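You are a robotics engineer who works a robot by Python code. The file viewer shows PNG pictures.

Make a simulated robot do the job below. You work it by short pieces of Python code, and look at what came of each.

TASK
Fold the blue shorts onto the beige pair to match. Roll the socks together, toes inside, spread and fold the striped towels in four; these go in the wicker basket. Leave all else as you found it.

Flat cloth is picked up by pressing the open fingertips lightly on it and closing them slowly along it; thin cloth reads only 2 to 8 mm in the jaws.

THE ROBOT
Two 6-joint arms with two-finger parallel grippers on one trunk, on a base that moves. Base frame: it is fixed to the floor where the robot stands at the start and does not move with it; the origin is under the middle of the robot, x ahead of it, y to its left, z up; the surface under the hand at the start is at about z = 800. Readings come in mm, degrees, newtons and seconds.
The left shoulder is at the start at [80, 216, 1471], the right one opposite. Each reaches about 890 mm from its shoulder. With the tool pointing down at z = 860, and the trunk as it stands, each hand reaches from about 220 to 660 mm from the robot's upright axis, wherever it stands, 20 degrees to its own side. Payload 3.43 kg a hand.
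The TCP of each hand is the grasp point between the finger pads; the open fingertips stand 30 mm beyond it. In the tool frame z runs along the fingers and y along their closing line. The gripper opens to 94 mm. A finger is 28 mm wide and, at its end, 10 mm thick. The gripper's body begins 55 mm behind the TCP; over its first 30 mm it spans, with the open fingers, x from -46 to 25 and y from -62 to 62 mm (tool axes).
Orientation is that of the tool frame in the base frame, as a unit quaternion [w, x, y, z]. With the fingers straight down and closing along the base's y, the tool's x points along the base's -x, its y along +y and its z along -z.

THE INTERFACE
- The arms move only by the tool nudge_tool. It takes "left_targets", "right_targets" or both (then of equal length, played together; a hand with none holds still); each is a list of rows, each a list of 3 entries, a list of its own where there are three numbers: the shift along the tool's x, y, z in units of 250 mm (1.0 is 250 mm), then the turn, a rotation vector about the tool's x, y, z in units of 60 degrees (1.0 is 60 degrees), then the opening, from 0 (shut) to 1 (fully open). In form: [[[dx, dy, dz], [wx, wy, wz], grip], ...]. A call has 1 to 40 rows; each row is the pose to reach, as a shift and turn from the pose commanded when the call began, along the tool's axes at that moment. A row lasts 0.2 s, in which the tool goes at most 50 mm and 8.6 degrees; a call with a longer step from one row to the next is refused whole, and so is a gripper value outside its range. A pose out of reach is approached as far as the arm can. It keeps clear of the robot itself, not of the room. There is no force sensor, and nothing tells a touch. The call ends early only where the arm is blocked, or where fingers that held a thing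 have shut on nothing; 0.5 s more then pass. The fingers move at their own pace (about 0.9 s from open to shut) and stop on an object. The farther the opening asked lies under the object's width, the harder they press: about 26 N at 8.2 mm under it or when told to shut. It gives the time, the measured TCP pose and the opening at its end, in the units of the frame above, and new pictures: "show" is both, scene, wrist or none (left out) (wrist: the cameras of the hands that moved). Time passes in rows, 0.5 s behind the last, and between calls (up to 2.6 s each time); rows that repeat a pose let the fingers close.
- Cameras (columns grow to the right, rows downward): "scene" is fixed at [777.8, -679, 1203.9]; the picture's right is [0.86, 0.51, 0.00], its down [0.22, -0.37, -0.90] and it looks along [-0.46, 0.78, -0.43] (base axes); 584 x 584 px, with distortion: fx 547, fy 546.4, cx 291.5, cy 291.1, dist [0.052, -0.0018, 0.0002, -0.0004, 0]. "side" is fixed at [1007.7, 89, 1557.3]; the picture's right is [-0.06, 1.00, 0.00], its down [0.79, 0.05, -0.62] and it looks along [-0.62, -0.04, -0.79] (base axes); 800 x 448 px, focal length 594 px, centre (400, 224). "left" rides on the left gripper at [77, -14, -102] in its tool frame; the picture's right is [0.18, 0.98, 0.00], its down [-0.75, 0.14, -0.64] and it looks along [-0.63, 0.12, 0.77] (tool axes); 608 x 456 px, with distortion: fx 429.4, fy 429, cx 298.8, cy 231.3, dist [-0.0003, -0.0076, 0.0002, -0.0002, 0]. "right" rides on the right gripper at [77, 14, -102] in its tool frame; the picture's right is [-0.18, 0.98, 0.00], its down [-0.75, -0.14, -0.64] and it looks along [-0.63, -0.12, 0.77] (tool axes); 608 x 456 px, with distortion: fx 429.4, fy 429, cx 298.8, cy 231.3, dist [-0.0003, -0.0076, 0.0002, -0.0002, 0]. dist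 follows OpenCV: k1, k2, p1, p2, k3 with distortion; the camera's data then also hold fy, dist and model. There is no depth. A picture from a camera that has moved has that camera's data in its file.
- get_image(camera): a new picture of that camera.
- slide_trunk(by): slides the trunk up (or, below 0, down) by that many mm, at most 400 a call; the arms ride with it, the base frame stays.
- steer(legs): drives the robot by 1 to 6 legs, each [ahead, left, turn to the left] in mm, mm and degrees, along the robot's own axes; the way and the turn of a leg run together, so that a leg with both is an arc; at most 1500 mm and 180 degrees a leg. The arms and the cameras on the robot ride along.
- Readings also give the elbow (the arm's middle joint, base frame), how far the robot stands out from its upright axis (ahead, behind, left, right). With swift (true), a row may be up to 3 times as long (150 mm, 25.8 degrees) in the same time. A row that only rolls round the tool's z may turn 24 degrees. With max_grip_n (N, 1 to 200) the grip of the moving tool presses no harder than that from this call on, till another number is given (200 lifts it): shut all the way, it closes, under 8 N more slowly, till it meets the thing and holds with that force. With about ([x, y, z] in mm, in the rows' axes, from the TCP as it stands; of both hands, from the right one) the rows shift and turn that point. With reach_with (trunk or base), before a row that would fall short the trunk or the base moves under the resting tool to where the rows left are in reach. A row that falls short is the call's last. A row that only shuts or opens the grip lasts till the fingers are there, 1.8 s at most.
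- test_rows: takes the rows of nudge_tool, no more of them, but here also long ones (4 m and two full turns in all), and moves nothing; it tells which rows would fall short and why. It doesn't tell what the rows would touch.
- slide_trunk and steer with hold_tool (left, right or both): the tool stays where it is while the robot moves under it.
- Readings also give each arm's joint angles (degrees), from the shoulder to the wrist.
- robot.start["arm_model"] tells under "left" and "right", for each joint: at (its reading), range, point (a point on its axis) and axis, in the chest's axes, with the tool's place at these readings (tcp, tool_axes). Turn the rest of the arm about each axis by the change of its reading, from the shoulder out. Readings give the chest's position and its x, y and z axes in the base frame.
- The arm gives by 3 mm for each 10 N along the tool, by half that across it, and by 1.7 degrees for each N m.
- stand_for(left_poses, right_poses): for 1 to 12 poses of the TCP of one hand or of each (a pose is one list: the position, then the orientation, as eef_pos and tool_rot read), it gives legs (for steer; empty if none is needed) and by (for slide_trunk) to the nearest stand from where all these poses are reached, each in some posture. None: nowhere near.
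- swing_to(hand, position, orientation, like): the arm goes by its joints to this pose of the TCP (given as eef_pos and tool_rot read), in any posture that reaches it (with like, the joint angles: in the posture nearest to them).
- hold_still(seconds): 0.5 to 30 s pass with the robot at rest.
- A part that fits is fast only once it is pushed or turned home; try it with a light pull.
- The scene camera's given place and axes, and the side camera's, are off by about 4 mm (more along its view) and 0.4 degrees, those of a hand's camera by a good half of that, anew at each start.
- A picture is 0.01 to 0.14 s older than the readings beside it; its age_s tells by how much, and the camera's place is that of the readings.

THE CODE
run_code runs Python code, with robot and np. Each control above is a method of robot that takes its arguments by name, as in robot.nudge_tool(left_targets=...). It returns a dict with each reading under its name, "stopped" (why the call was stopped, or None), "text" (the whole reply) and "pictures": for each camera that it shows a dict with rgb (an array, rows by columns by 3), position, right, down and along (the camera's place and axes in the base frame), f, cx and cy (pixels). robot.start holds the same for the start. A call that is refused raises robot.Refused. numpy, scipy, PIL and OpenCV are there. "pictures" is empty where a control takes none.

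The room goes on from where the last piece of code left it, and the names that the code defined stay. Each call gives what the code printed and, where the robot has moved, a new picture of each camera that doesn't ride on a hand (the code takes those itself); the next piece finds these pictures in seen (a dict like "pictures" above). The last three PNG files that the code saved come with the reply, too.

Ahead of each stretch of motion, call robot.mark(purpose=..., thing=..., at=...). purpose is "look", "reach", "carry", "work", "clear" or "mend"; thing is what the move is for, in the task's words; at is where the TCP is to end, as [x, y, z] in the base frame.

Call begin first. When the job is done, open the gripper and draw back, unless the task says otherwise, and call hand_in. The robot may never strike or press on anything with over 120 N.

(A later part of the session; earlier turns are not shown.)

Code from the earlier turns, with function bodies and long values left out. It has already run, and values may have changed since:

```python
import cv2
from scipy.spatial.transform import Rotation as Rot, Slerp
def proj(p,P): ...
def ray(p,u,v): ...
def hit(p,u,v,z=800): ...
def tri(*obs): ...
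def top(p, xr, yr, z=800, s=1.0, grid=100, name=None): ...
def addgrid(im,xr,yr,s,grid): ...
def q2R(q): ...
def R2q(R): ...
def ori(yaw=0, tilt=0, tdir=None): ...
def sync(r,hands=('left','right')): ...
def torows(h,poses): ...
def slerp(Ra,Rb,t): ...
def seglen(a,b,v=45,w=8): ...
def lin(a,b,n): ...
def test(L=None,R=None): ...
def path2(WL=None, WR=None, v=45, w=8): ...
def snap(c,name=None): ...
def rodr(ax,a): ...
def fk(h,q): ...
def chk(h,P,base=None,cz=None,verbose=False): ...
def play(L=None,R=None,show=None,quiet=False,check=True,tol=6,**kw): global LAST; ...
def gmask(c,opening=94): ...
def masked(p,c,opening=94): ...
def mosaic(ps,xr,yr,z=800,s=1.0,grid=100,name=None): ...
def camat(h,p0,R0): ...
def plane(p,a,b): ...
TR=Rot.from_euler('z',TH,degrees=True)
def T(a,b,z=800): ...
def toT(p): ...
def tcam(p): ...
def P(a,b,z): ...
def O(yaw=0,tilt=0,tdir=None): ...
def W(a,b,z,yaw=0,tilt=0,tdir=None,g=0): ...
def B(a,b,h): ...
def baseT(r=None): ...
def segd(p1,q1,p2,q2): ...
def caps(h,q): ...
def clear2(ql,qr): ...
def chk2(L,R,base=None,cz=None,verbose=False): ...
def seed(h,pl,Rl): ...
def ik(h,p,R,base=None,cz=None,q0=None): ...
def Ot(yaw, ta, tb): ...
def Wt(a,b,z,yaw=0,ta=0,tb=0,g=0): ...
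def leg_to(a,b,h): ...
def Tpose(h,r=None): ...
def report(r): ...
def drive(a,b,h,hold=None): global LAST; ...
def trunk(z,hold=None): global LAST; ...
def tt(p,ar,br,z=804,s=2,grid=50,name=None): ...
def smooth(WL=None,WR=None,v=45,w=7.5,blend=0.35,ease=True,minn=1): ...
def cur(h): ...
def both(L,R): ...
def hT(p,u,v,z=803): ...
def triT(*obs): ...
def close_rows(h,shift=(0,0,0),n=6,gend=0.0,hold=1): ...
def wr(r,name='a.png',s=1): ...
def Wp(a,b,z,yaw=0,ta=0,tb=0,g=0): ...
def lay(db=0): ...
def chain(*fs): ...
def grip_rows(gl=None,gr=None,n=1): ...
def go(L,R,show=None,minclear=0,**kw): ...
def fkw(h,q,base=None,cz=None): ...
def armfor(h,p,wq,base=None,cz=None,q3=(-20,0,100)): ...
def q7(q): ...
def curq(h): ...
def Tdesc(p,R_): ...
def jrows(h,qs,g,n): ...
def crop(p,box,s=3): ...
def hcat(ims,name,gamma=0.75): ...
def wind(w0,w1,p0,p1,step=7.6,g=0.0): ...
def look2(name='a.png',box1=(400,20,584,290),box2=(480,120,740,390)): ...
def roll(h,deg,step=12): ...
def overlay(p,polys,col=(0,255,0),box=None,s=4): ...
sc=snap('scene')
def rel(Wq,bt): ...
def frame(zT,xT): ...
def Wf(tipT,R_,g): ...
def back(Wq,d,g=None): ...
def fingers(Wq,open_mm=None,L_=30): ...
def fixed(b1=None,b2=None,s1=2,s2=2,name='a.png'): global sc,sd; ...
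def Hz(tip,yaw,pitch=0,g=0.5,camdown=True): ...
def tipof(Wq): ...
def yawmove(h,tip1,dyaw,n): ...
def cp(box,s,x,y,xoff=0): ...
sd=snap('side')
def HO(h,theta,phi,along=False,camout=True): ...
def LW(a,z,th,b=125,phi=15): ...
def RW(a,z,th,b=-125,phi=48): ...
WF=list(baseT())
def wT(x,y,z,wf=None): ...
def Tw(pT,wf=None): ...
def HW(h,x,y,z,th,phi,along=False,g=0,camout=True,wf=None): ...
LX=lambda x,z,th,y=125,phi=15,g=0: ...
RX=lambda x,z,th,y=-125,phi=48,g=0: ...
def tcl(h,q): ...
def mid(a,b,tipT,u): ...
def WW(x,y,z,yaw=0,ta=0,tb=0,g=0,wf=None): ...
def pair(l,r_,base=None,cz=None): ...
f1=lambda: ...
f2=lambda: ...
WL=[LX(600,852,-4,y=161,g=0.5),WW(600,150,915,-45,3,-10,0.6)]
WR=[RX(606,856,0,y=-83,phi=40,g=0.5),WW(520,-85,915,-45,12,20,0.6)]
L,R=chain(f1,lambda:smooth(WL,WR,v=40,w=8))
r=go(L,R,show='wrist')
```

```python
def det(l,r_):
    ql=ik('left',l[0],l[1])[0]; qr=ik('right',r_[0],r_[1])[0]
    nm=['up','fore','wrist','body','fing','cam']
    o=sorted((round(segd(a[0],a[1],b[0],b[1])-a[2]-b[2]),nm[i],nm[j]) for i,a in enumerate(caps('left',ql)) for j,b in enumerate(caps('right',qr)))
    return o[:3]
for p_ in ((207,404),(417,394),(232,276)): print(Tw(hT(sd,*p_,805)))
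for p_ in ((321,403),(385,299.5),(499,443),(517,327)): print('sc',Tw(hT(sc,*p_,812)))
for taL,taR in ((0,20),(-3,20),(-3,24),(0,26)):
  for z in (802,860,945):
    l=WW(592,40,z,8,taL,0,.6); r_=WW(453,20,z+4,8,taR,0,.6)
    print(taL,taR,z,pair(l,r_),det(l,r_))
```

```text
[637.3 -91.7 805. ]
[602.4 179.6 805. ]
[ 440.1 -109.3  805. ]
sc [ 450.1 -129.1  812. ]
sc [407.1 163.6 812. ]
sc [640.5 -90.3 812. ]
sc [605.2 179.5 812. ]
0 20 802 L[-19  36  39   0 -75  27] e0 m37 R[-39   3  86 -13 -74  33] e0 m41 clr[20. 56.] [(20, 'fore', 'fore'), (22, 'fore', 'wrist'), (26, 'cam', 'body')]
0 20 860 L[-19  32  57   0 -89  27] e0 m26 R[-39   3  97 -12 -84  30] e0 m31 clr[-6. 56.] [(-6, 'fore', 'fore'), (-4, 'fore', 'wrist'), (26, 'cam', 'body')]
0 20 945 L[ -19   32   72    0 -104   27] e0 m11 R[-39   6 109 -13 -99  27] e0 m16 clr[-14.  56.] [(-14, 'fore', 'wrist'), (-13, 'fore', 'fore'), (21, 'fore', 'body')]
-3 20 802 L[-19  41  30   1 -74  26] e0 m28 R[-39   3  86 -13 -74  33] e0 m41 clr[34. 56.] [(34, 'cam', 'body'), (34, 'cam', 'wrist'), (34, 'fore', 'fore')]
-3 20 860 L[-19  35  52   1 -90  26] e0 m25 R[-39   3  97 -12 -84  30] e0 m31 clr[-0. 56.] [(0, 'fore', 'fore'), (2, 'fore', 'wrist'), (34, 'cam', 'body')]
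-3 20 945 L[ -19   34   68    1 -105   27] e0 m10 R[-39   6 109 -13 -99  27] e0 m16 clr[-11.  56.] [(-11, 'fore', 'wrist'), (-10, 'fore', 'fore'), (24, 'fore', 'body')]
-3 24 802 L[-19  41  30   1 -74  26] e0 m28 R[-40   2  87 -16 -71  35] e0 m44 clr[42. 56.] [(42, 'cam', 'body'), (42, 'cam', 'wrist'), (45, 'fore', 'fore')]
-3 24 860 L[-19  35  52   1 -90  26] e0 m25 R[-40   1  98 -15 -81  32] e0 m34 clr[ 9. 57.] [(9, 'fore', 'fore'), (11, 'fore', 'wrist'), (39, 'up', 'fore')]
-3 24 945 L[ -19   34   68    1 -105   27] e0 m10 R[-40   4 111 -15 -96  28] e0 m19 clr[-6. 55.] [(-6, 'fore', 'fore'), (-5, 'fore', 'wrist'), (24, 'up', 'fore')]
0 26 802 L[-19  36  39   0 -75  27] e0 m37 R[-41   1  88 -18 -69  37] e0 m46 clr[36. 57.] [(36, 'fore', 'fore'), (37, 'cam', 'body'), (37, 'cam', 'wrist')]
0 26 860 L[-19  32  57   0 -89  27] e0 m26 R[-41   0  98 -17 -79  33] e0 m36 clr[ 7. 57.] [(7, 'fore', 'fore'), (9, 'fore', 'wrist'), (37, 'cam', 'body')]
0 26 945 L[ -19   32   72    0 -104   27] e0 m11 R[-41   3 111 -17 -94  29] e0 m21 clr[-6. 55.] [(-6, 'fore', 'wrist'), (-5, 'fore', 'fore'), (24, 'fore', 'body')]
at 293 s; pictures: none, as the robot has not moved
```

```python
def RG(cx,cy,z,psi,th=0,phL=3,phR=20,half=70,g=0,dzR=0,wf=None):
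    """both hands on a ridge; psi: direction from right to left hand; th: fingers swing toward the ridge's right-hand normal"""
    wf=wf or WF; u=np.array([np.cos(np.radians(psi)),np.sin(np.radians(psi))]); out=[]
    Z=Rot.from_euler('z',wf[2]+psi,degrees=True)
    for s,ph,dz in ((1,-phL,0),(-1,phR,dzR)):
        R_=Z*Rot.from_rotvec(TR.apply([-1,0,0])*np.radians(th))*Ot(0,ph,0)
        out.append(Wf(wT(cx+s*half*u[0],cy+s*half*u[1],z+dz,wf),R_,g))
    return out
for a in [(523,30,802,8,0),(523,30,865,28,3),(530,25,950,58,18,8),(600,0,1070,90,44,10)]:
    l,r_=RG(*a); print(a,pair(l,r_),det(l,r_),np.round(TR.inv().apply(l[1].apply([0,0,1])),2))
for a in [(835,0,975,90,45,10),(800,0,930,90,42,10),(700,0,830,90,35,10),(700,0,850,90,35,10)]:
    l,r_=RG(*a); print(a,pair(l,r_),det(l,r_))
```

```text
(523, 30, 802, 8, 0) L[-18  41  30   1 -74  26] e0 m28 R[-37   3  86 -10 -72  31] e0 m43 clr[35. 58.] [(35, 'cam', 'wrist'), (36, 'cam', 'body'), (43, 'fore', 'fore')] [-0.1 -0.  -1. ]
(523, 30, 865, 28, 3) L[-15  29  62   4 -92  43] e0 m23 R[-31   0 101  -4 -81   3] e0 m34 clr[35. 63.] [(35, 'cam', 'wrist'), (36, 'cam', 'body'), (58, 'fore', 'fore')] [-0.  -0.1 -1. ]
(530, 25, 950, 58, 18, 8) L[ -8  17  95  15 -98  69] e0 m17 R[-26   1 113  -4 -88 -36] e0 m27 clr[49. 66.] [(49, 'cam', 'wrist'), (51, 'cam', 'body'), (80, 'cam', 'fing')] [ 0.2 -0.2 -0.9]
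(600, 0, 1070, 90, 44, 10) L[-16  10 117  -1 -82 102] e0 m30 R[-10   9 117  13 -80 -85] e0 m30 clr[55. 70.] [(55, 'cam', 'wrist'), (56, 'cam', 'body'), (86, 'cam', 'fing')] [ 0.7 -0.1 -0.7]
(835, 0, 975, 90, 45, 10) L[-10  46  39   4 -40  94] e0 m37 R[  -6   48   35   25  -39 -105] e0 m33 clr[55. 87.] [(55, 'cam', 'wrist'), (56, 'cam', 'body'), (86, 'cam', 'fing')]
(800, 0, 930, 90, 42, 10) L[-11  41  43   4 -41  94] e0 m41 R[  -6   42   40   24  -40 -104] e0 m38 clr[55. 84.] [(55, 'cam', 'wrist'), (56, 'cam', 'body'), (86, 'cam', 'fing')]
(700, 0, 830, 90, 35, 10) L[-12  26  52   4 -43  97] e0 m50 R[  -8   27   50   23  -42 -101] e0 m48 clr[55. 80.] [(55, 'cam', 'wrist'), (56, 'cam', 'body'), (86, 'cam', 'fing')]
(700, 0, 850, 90, 35, 10) L[-12  25  58   4 -47  97] e0 m56 R[ -8  25  56  22 -47 -99] e0 m54 clr[55. 79.] [(55, 'cam', 'wrist'), (56, 'cam', 'body'), (86, 'cam', 'fing')]
at 293 s; pictures: none, as the robot has not moved
```

```python
g0=0.64
A=RG(523,30,838,8,0,g=g0,dzR=4); Bq=RG(523,30,801.5,8,0,g=g0,dzR=4); Cq=RG(523,30,801.5,8,0,g=0,dzR=4)
L,R=chain(lambda:smooth([A[0],Bq[0]],[A[1],Bq[1]],v=30,w=8,blend=0.4),lambda:(lin(Bq[0],Cq[0],8)+[Cq[0]]*2,lin(Bq[1],Cq[1],8)+[Cq[1]]*2))
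robot.mark(purpose='reach',thing='orange striped towel (mid-line)',at=[float(v) for v in Bq[0][0]])
r=go(L,R,show='wrist',minclear=10)
wr(r,'b.png',1.3)
fixed((250,180,584,500),(130,180,530,448),2.4,2.6)
```

```text
20 rows {'err': 0.1, 'marg': 17.2, 'arm': 18.0, 'trunk': 58.0, 'elbz': 1064.6} every row is in reach
left T[689.3  75.4 836.8] z-axis [-0.05, -0.02, -1.0] y-axis [-0.3, 0.95, -0.0] grip 12.0 err [ 2.3 -0.6  5.3] j [-18, 42, 28, 2, -73, 26]
right T[541.9  32.3 838. ] z-axis [0.33, 0.1, -0.94] y-axis [-0.3, 0.95, -0.0] grip 10.6 err [-0.1  1.2  4.3] j [-37, 3, 88, -10, -73, 31]
t 300.2 baseT [107.2 -58.4   9.2] chest z 1425.1 stopped None
at 300 s; pictures: scene, side, b.png, a.png
```

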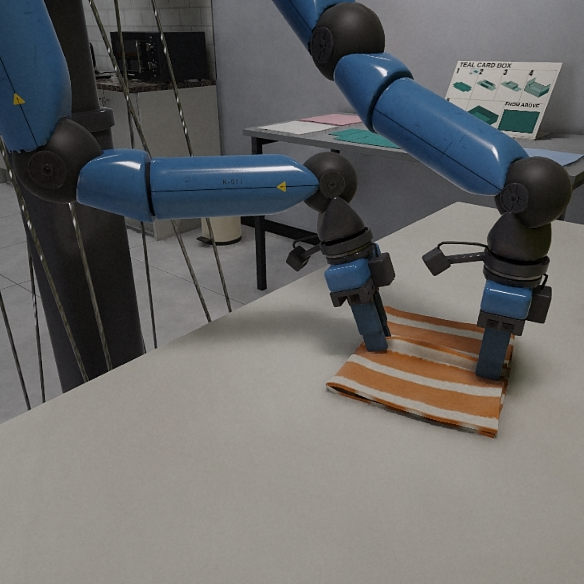

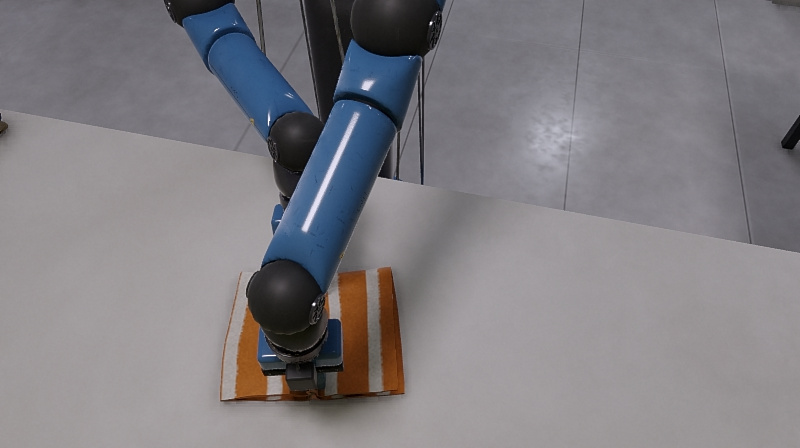

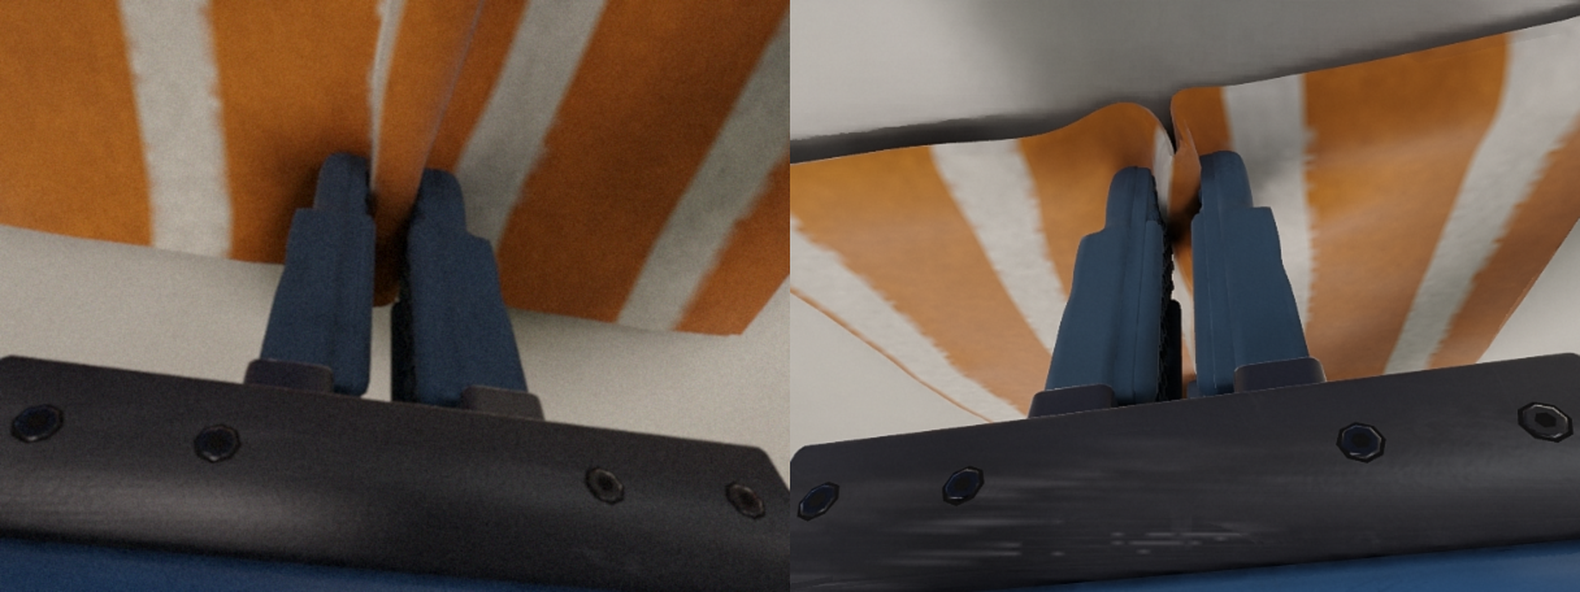

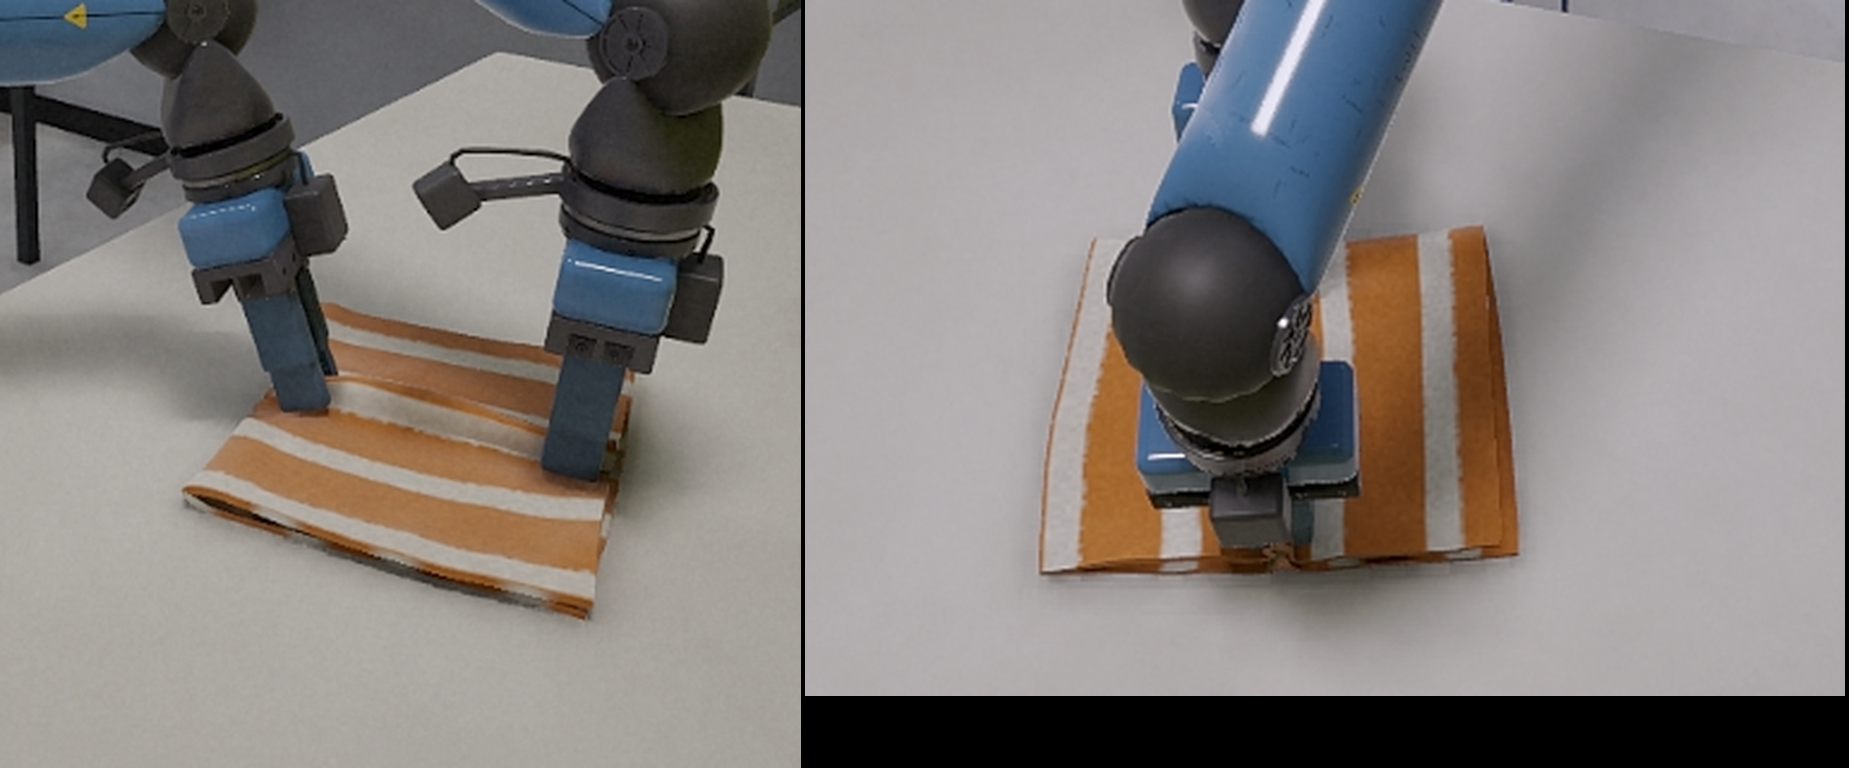

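```python
Ws=[RG(523,30,865,22,2,dzR=4),RG(530,25,955,52,16,6,dzR=4),RG(600,0,1075,90,42,8,dzR=4)]
L,R=smooth([w[0] for w in Ws],[w[1] for w in Ws],v=35,w=7)
robot.mark(purpose='work',thing='orange striped towel (second fold)',at=[float(v) for v in Ws[-1][0][0]])
r=go(L,R,show='wrist',minclear=10)
wr(r,'b.png',1.3)
fixed((250,50,584,450),(50,100,500,448),2,2.3)
```

```text
15 rows {'err': 0.0, 'marg': 15.7, 'arm': 31.1, 'trunk': 59.1, 'elbz': 1063.3} every row is in reach
left T[ 669.2  108.3 1097.5] z-axis [0.67, -0.03, -0.74] y-axis [-0.74, -0.12, -0.67] grip 9.2 err [1.2 0.8 0.4] j [-17, 12, 116, -4, -86, 103]
right T[ 694.6  -44.2 1099.8] z-axis [0.57, 0.44, -0.7] y-axis [-0.73, -0.12, -0.67] grip 8.4 err [ 0.9  0.6 -0.1] j [-10, 11, 117, 13, -84, -84]
t 303.7 baseT [107.2 -58.4   9.2] chest z 1425.0 stopped None
at 305 s; pictures: scene, side, b.png, a.png
```

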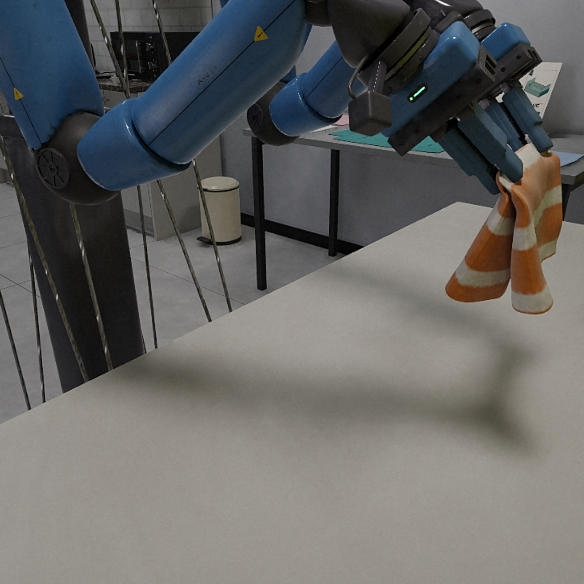

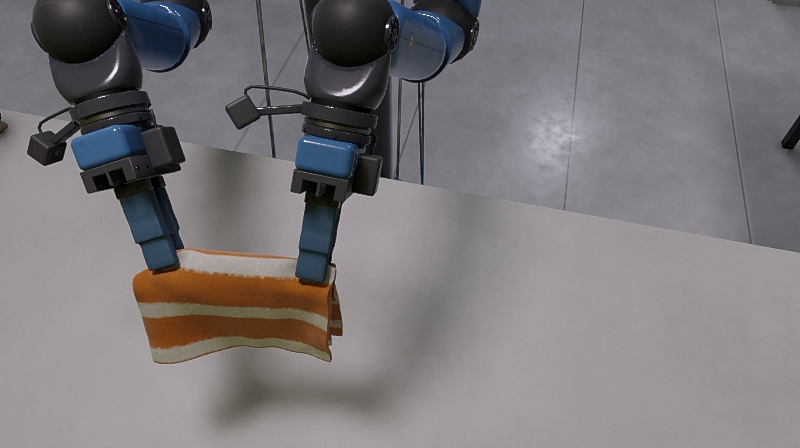

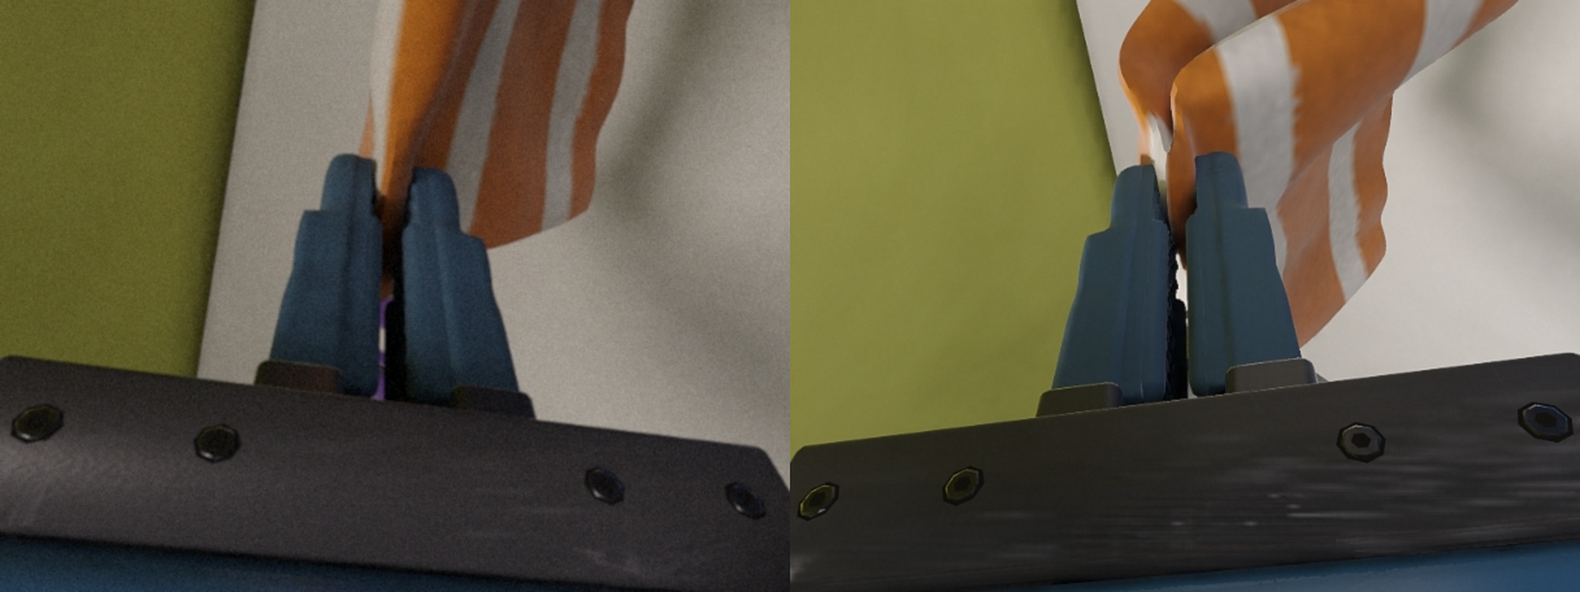

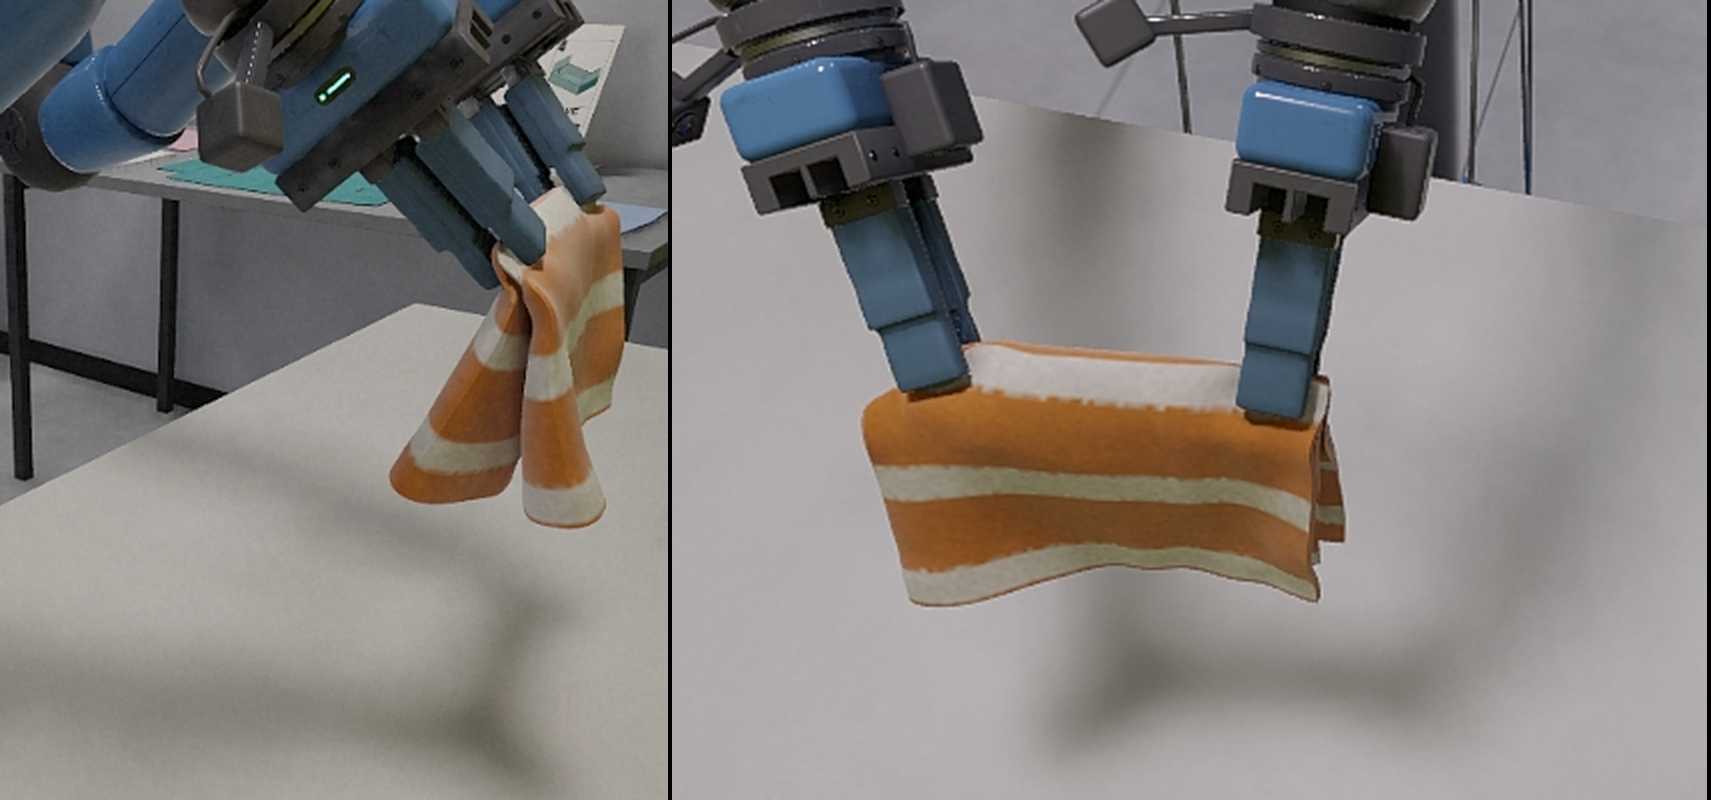

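```python
hcat([crop(sc,(430,130,584,330),4.5),crop(sd,(270,240,370,380),6.5)],'a.png',0.8)
def onY(p,u,v,y):
    a=Tw(hT(p,u,v,800)); b=Tw(hT(p,u,v,1000)); t=(y-a[1])/(b[1]-a[1]); return np.round(a+(b-a)*t)
for uv in ((446,290),(478,302),(503,296),(513,305),(552,305),(500,178)): print(uv,onY(sc,*uv,-95))
for a in [(600,0,1075,90,60,8),(600,0,1075,90,70,8),(630,0,1075,90,70,8),(660,0,1075,90,75,8),(830,0,935,90,70,8),(780,0,900,90,60,8),(730,0,860,90,48,8),(700,0,830,90,38,8)]:
    l,r_=RG(*a); print(a,pair(l,r_))
```

```text
(446, 290) [567. -95. 973.]
(478, 302) [599. -95. 968.]
(503, 296) [620. -95. 980.]
(513, 305) [630. -95. 973.]
(552, 305) [661. -95. 981.]
(500, 178) [ 600.  -95. 1088.]
(600, 0, 1075, 90, 60, 8) L[-20   1 119 -10 -61 105] e0 m28 R[-11   0 119  12 -58 -91] e0 m28 clr[49. 68.]
(600, 0, 1075, 90, 70, 8) L[-21  -3 117 -16 -45 109] e0 m30 R[-12  -4 117  13 -43 -96] e0 m30 clr[49. 67.]
(630, 0, 1075, 90, 70, 8) L[-19   1 112 -14 -44 107] e0 m35 R[-11   1 112  15 -42 -97] e0 m35 clr[49. 68.]
(660, 0, 1075, 90, 75, 8) L[-18   4 105 -16 -35 108] e0 m42 R[ -10    4  105   18  -34 -103] e0 m42 clr[49. 68.]
(830, 0, 935, 90, 70, 8) L[-12  39  30 -90  -3 172] e41 m0 R[  -7   43   22  112  -14 -172] e99 m0 clr[38. 83.]
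(780, 0, 900, 90, 60, 8) L[-13  30  46 -11 -16 107] e0 m44 R[  -7   31   43   47  -19 -132] e0 m40 clr[49. 80.]
(730, 0, 860, 90, 48, 8) L[-13  25  54  -4 -31 102] e0 m52 R[  -8   25   52   29  -31 -110] e0 m50 clr[49. 78.]
(700, 0, 830, 90, 38, 8) L[-13  25  54   0 -40 101] e0 m52 R[  -8   25   51   24  -39 -103] e0 m49 clr[49. 78.]
at 305 s; pictures: a.png
```

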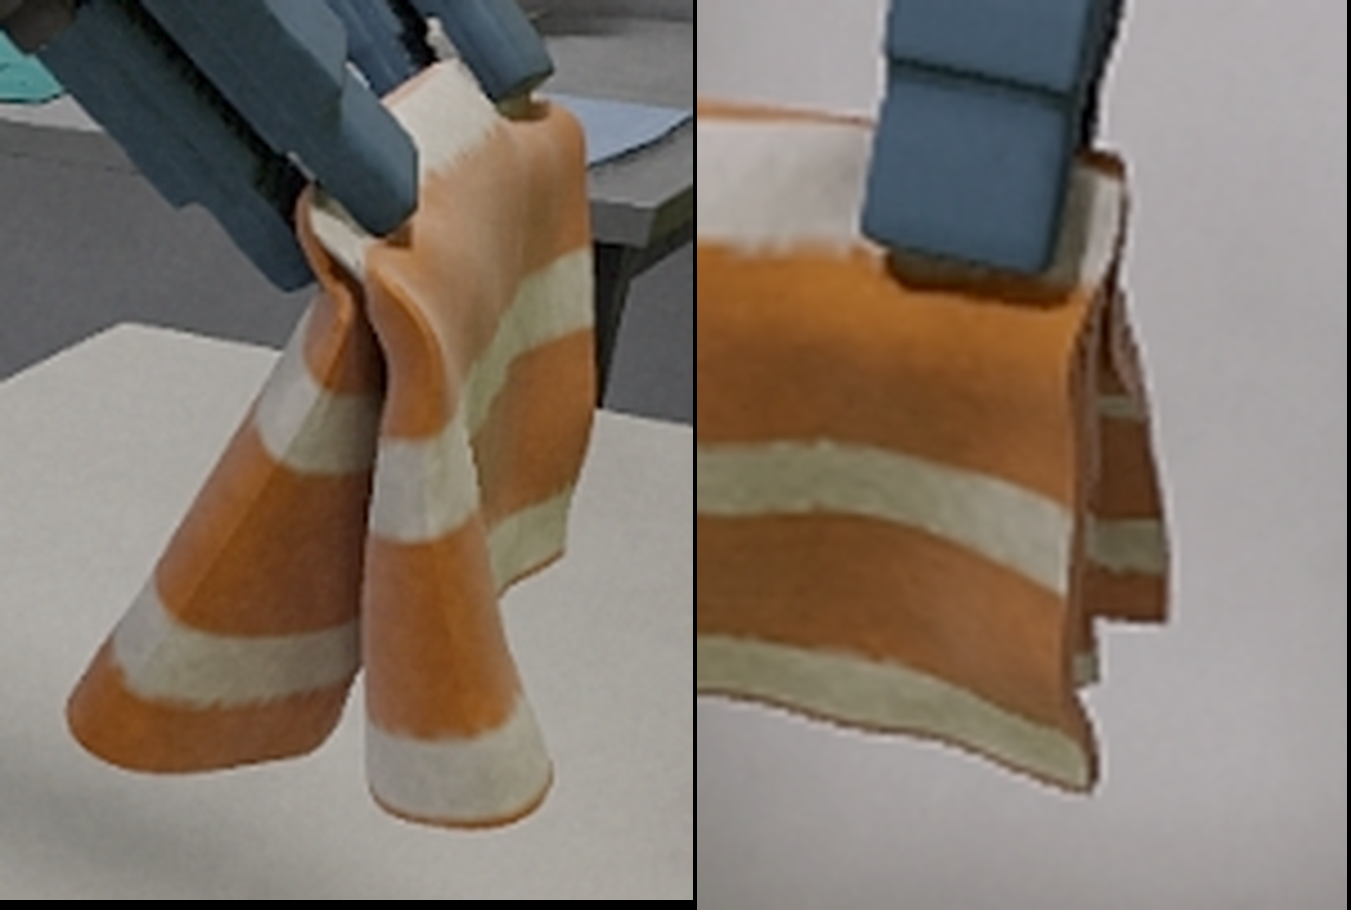

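```python
WB=[100,-725,0]
tgt=RG(700,0,828,90,30,8,wf=WB)
robot.mark(purpose='carry',thing='orange striped towel (to the wicker basket)',at=[float(v) for v in tgt[1][0]])
r=drive(*WB)
pl=snap('left'); pr=snap('right')
rim=[P(a,b,910) for a,b in ((652,-552),(975,-552),(975,-1045),(652,-1045),(652,-552))]
flo=[P(a,b,808) for a,b in ((668,-570),(958,-570),(958,-1030),(668,-1030),(668,-570))]
hcat([crop(pl,(0,0,608,456),1.4),crop(pr,(0,0,608,456),1.4)],'a.png',0.8)
```

```text
left T[ 683.4 -651.6 1096.8] z-axis [0.66, -0.15, -0.74] y-axis [-0.74, -0.0, -0.67] grip 8.0 err [0. 0. 0.] j [-17, 12, 116, -3, -86, 103]
right T[ 683.6 -806.7 1099.4] z-axis [0.63, 0.34, -0.7] y-axis [-0.74, -0.01, -0.67] grip 8.4 err [0. 0. 0.] j [-10, 11, 117, 13, -84, -84]
t 309.2 baseT [  99.5 -728.7    0.2] chest z 1425.1 stopped None
at 309 s; pictures: scene, side, a.png
```

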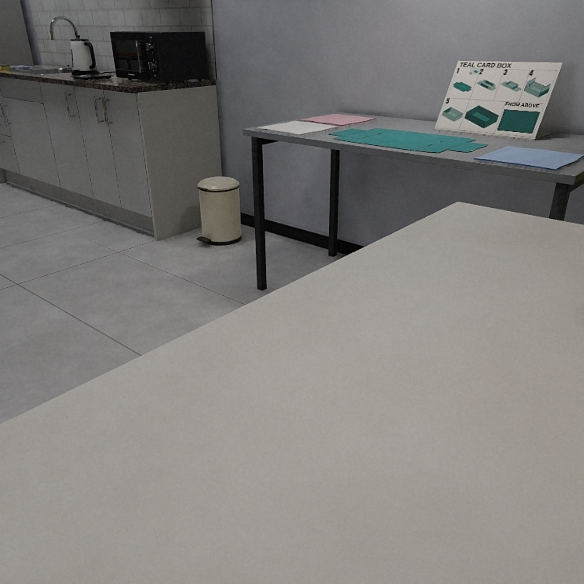

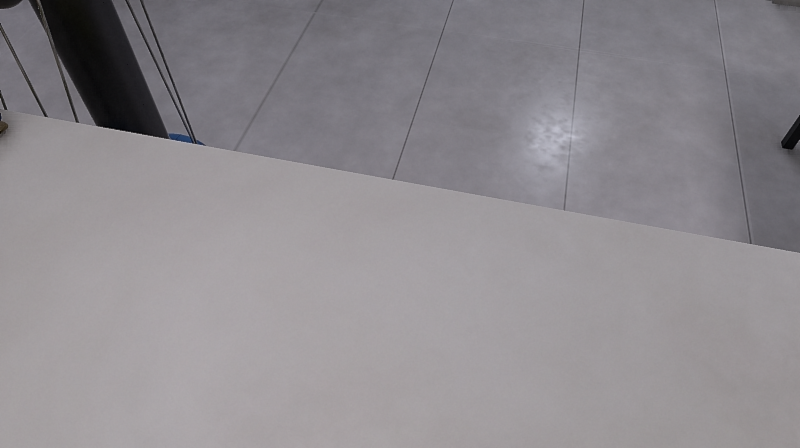

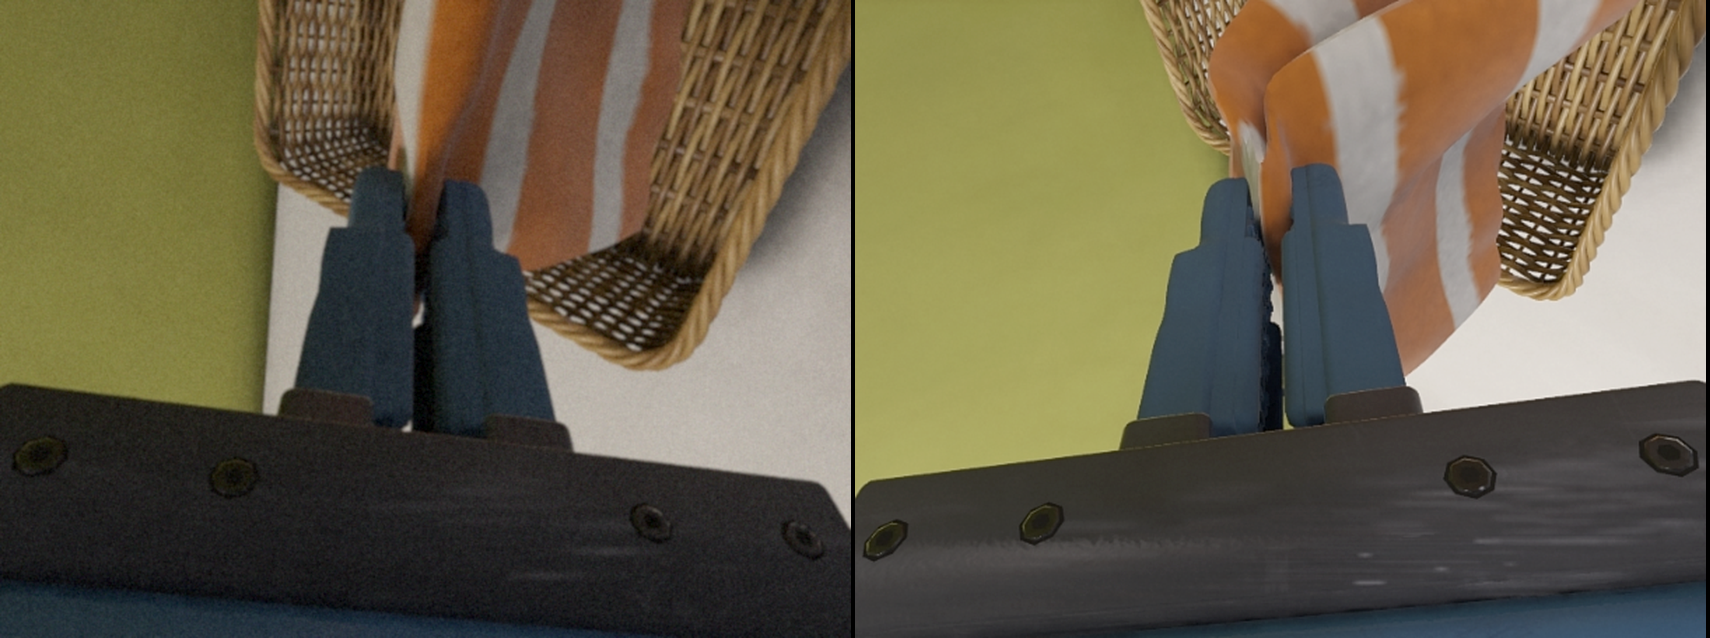

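```python
def dens(poly,n=20): return [a+(b-a)*t for a,b in zip(poly[:-1],poly[1:]) for t in np.linspace(0,1,n)]
def vis(p,pts): 
    return [q for q in pts if (q-np.array(p['position']))@np.array(p['along'])>0.55*np.linalg.norm(q-np.array(p['position']))]
def ovb(p,s=1.4,extra=[]):
    im=crop(p,(0,0,608,456),s).copy()
    for poly,col in ((rim,(0,255,0)),(flo,(0,255,255)))+tuple((e,(255,0,255)) for e in extra):
        pts=vis(p,dens(poly,40))
        if pts:
            for u,v in (proj(p,np.array(pts))+0.5)*s: cv2.circle(im,(int(u),int(v)),1,col,-1)
    return im
hcat([ovb(pl),ovb(pr)],'a.png',0.8)
Ws=[RG(760,0,1050,90,55,8,dzR=4,wf=WB),RG(800,0,940,90,55,8,dzR=4,wf=WB),RG(752,0,893,90,46,8,dzR=4,wf=WB),RG(698,0,829,90,30,8,dzR=4,wf=WB)]
L,R=smooth([w[0] for w in Ws],[w[1] for w in Ws],v=30,w=6,blend=0.3); print(len(L),chk2(L,R)); t=test(L,R)
def bodyclr(W):
    pts=[[x,y,z] for x in(-46,25) for y in(-62,62) for z in np.linspace(-55,-130,8)]+[[x,y,z] for x in(55,105) for y in(-40,40) for z in(-90,-135)]+[[45*np.cos(a),45*np.sin(a),z] for a in np.linspace(0,6.28,12) for z in np.linspace(-130,-260,8)]
    Q=np.array([toT(W[0]+W[1].apply(p)) for p in pts]); m=999
    for q in Q:
        z=min(q[2],917); t=(z-808)/102
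        d=min(q[0]-(668-8*t),(958+10*t)-q[0],(-570+10*t)-q[1],q[1]-(-1030-8*t))
        m=min(m,np.hypot(max(d,0),q[2]-917) if q[2]>917 else d)
    return round(m)
print([(bodyclr(a),bodyclr(b)) for a,b in zip(L,R)][-8:])
```

```text
15 {'err': 0.1, 'marg': 31.9, 'arm': 47.6, 'trunk': 71.4, 'elbz': 1079.3}
every row is in reach
[(75, 127), (53, 110), (40, 93), (37, 74), (34, 55), (32, 39), (22, 23), (15, 16)]
at 310 s; pictures: scene, side, a.png
```

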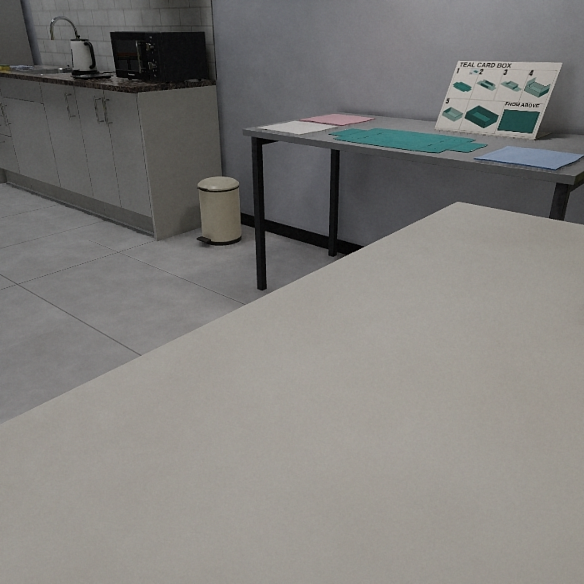

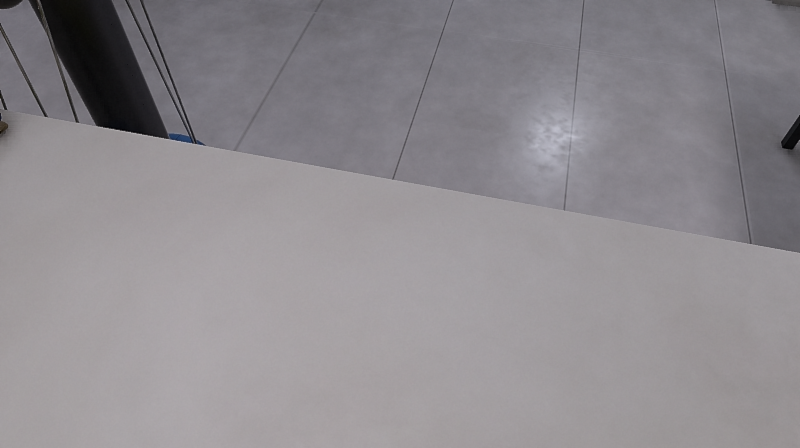

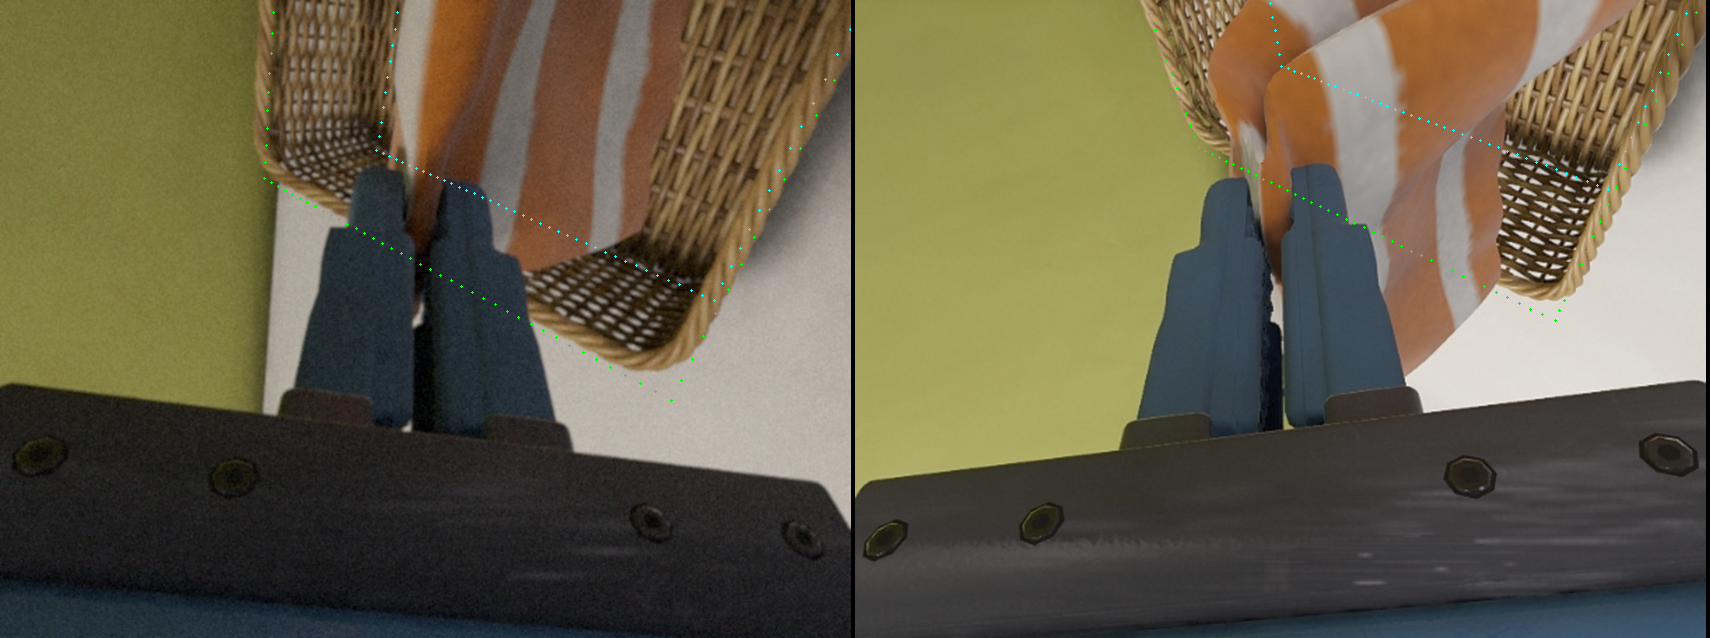

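```python
Ws=[RG(760,-3,1050,90,55,8,dzR=4,wf=WB),RG(806,-3,940,90,55,8,dzR=4,wf=WB),RG(755,-3,895,90,46,8,dzR=4,wf=WB),RG(702,-3,829,90,28,8,dzR=4,wf=WB)]
L,R=smooth([w[0] for w in Ws],[w[1] for w in Ws],v=30,w=6,blend=0.3)
print([(bodyclr(a),bodyclr(b)) for a,b in zip(L,R)][-4:])
r=go(L,R,show='wrist')
wr(r,'a.png',1.5)
```

```text
[(37, 53), (35, 41), (28, 30), (23, 24)]
16 rows {'err': 0.1, 'marg': 31.8, 'arm': 47.6, 'trunk': 71.3, 'elbz': 1079.2} every row is in reach
left T[ 788.6 -655.   856.6] z-axis [0.47, -0.13, -0.87] y-axis [-0.88, 0.0, -0.47] grip 7.6 err [ 0.5 -1.2  1.4] j [-13, 32, 46, 2, -50, 100]
right T[ 788.3 -808.8  858.6] z-axis [0.44, 0.34, -0.83] y-axis [-0.88, 0.0, -0.47] grip 8.0 err [-0.5 -0.5  0.7] j [-7, 31, 46, 22, -49, -98]
t 313.7 baseT [  99.5 -728.9    0.1] chest z 1425.1 stopped None
at 314 s; pictures: scene, side, a.png
```

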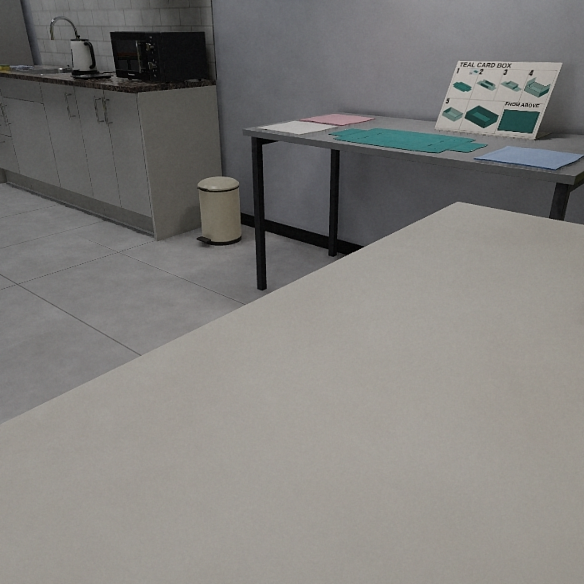

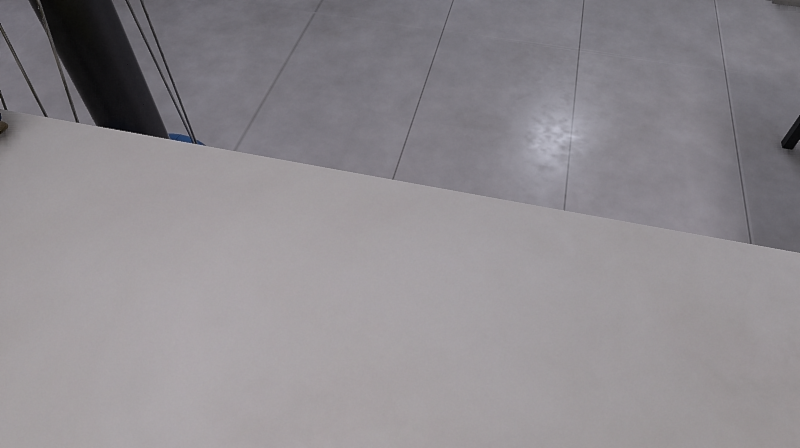

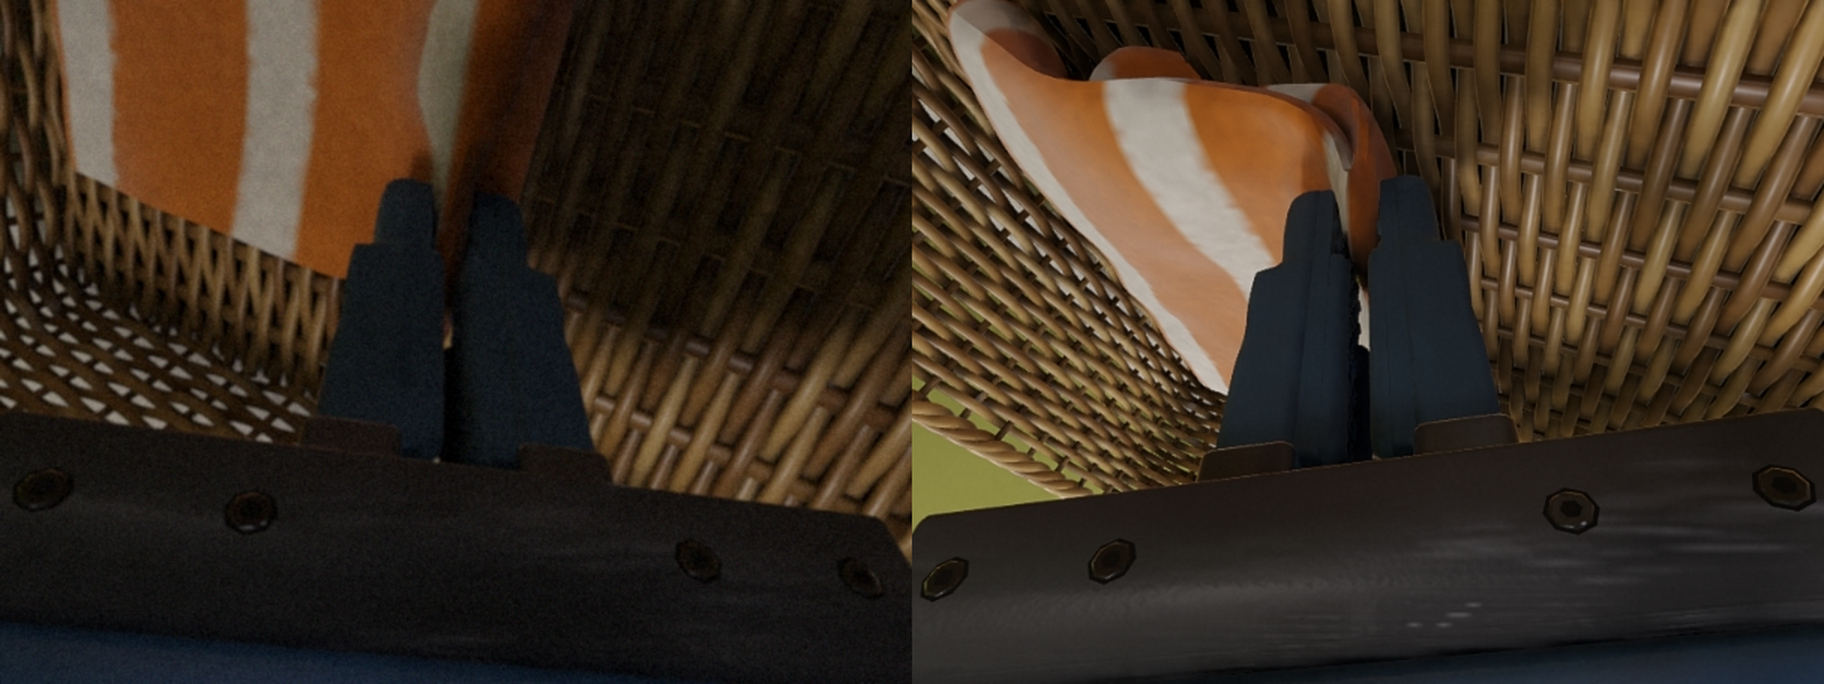

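```python
pl=r['pictures']['left']; pr=r['pictures']['right']
hcat([crop(pr,(0,0,380,200),3),crop(pl,(0,0,400,228),2)],'a.png',0.7)
for nm,uv in (('low end',(119,48)),('lump',(150,32)),('low stripe1',(250,58)),('up corner',(28,10)),('up stripe1',(155,55)),('tip',(300,120))):
    print(nm,[np.round(hT(pr,*uv,z)) for z in (812,825,840)])
for nm,uv in (('hem L',(50,113)),('stripe1 L',(178,168)),('stripe2 L',(62,118))):
    print(nm,[np.round(hT(pl,*uv,z)) for z in (812,825,840)])
```

```text
low end [array([ 890., -816.,  812.]), array([ 871., -828.,  825.]), array([ 849., -843.,  840.])]
lump [array([ 867., -826.,  812.]), array([ 851., -837.,  825.]), array([ 832., -851.,  840.])]
low stripe1 [array([ 825., -821.,  812.]), array([ 815., -833.,  825.]), array([ 802., -847.,  840.])]
up corner [array([ 932., -828.,  812.]), array([ 908., -839.,  825.]), array([ 880., -852.,  840.])]
up stripe1 [array([ 871., -815.,  812.]), array([ 855., -828.,  825.]), array([ 835., -843.,  840.])]
tip [array([ 811., -795.,  812.]), array([ 802., -810.,  825.]), array([ 792., -828.,  840.])]
hem L [array([ 956., -627.,  812.]), array([ 938., -635.,  825.]), array([ 918., -644.,  840.])]
stripe1 L [array([ 871., -626.,  812.]), array([ 860., -634.,  825.]), array([ 848., -643.,  840.])]
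stripe2 L [array([ 947., -627.,  812.]), array([ 930., -635.,  825.]), array([ 910., -644.,  840.])]
at 314 s; pictures: a.png
```

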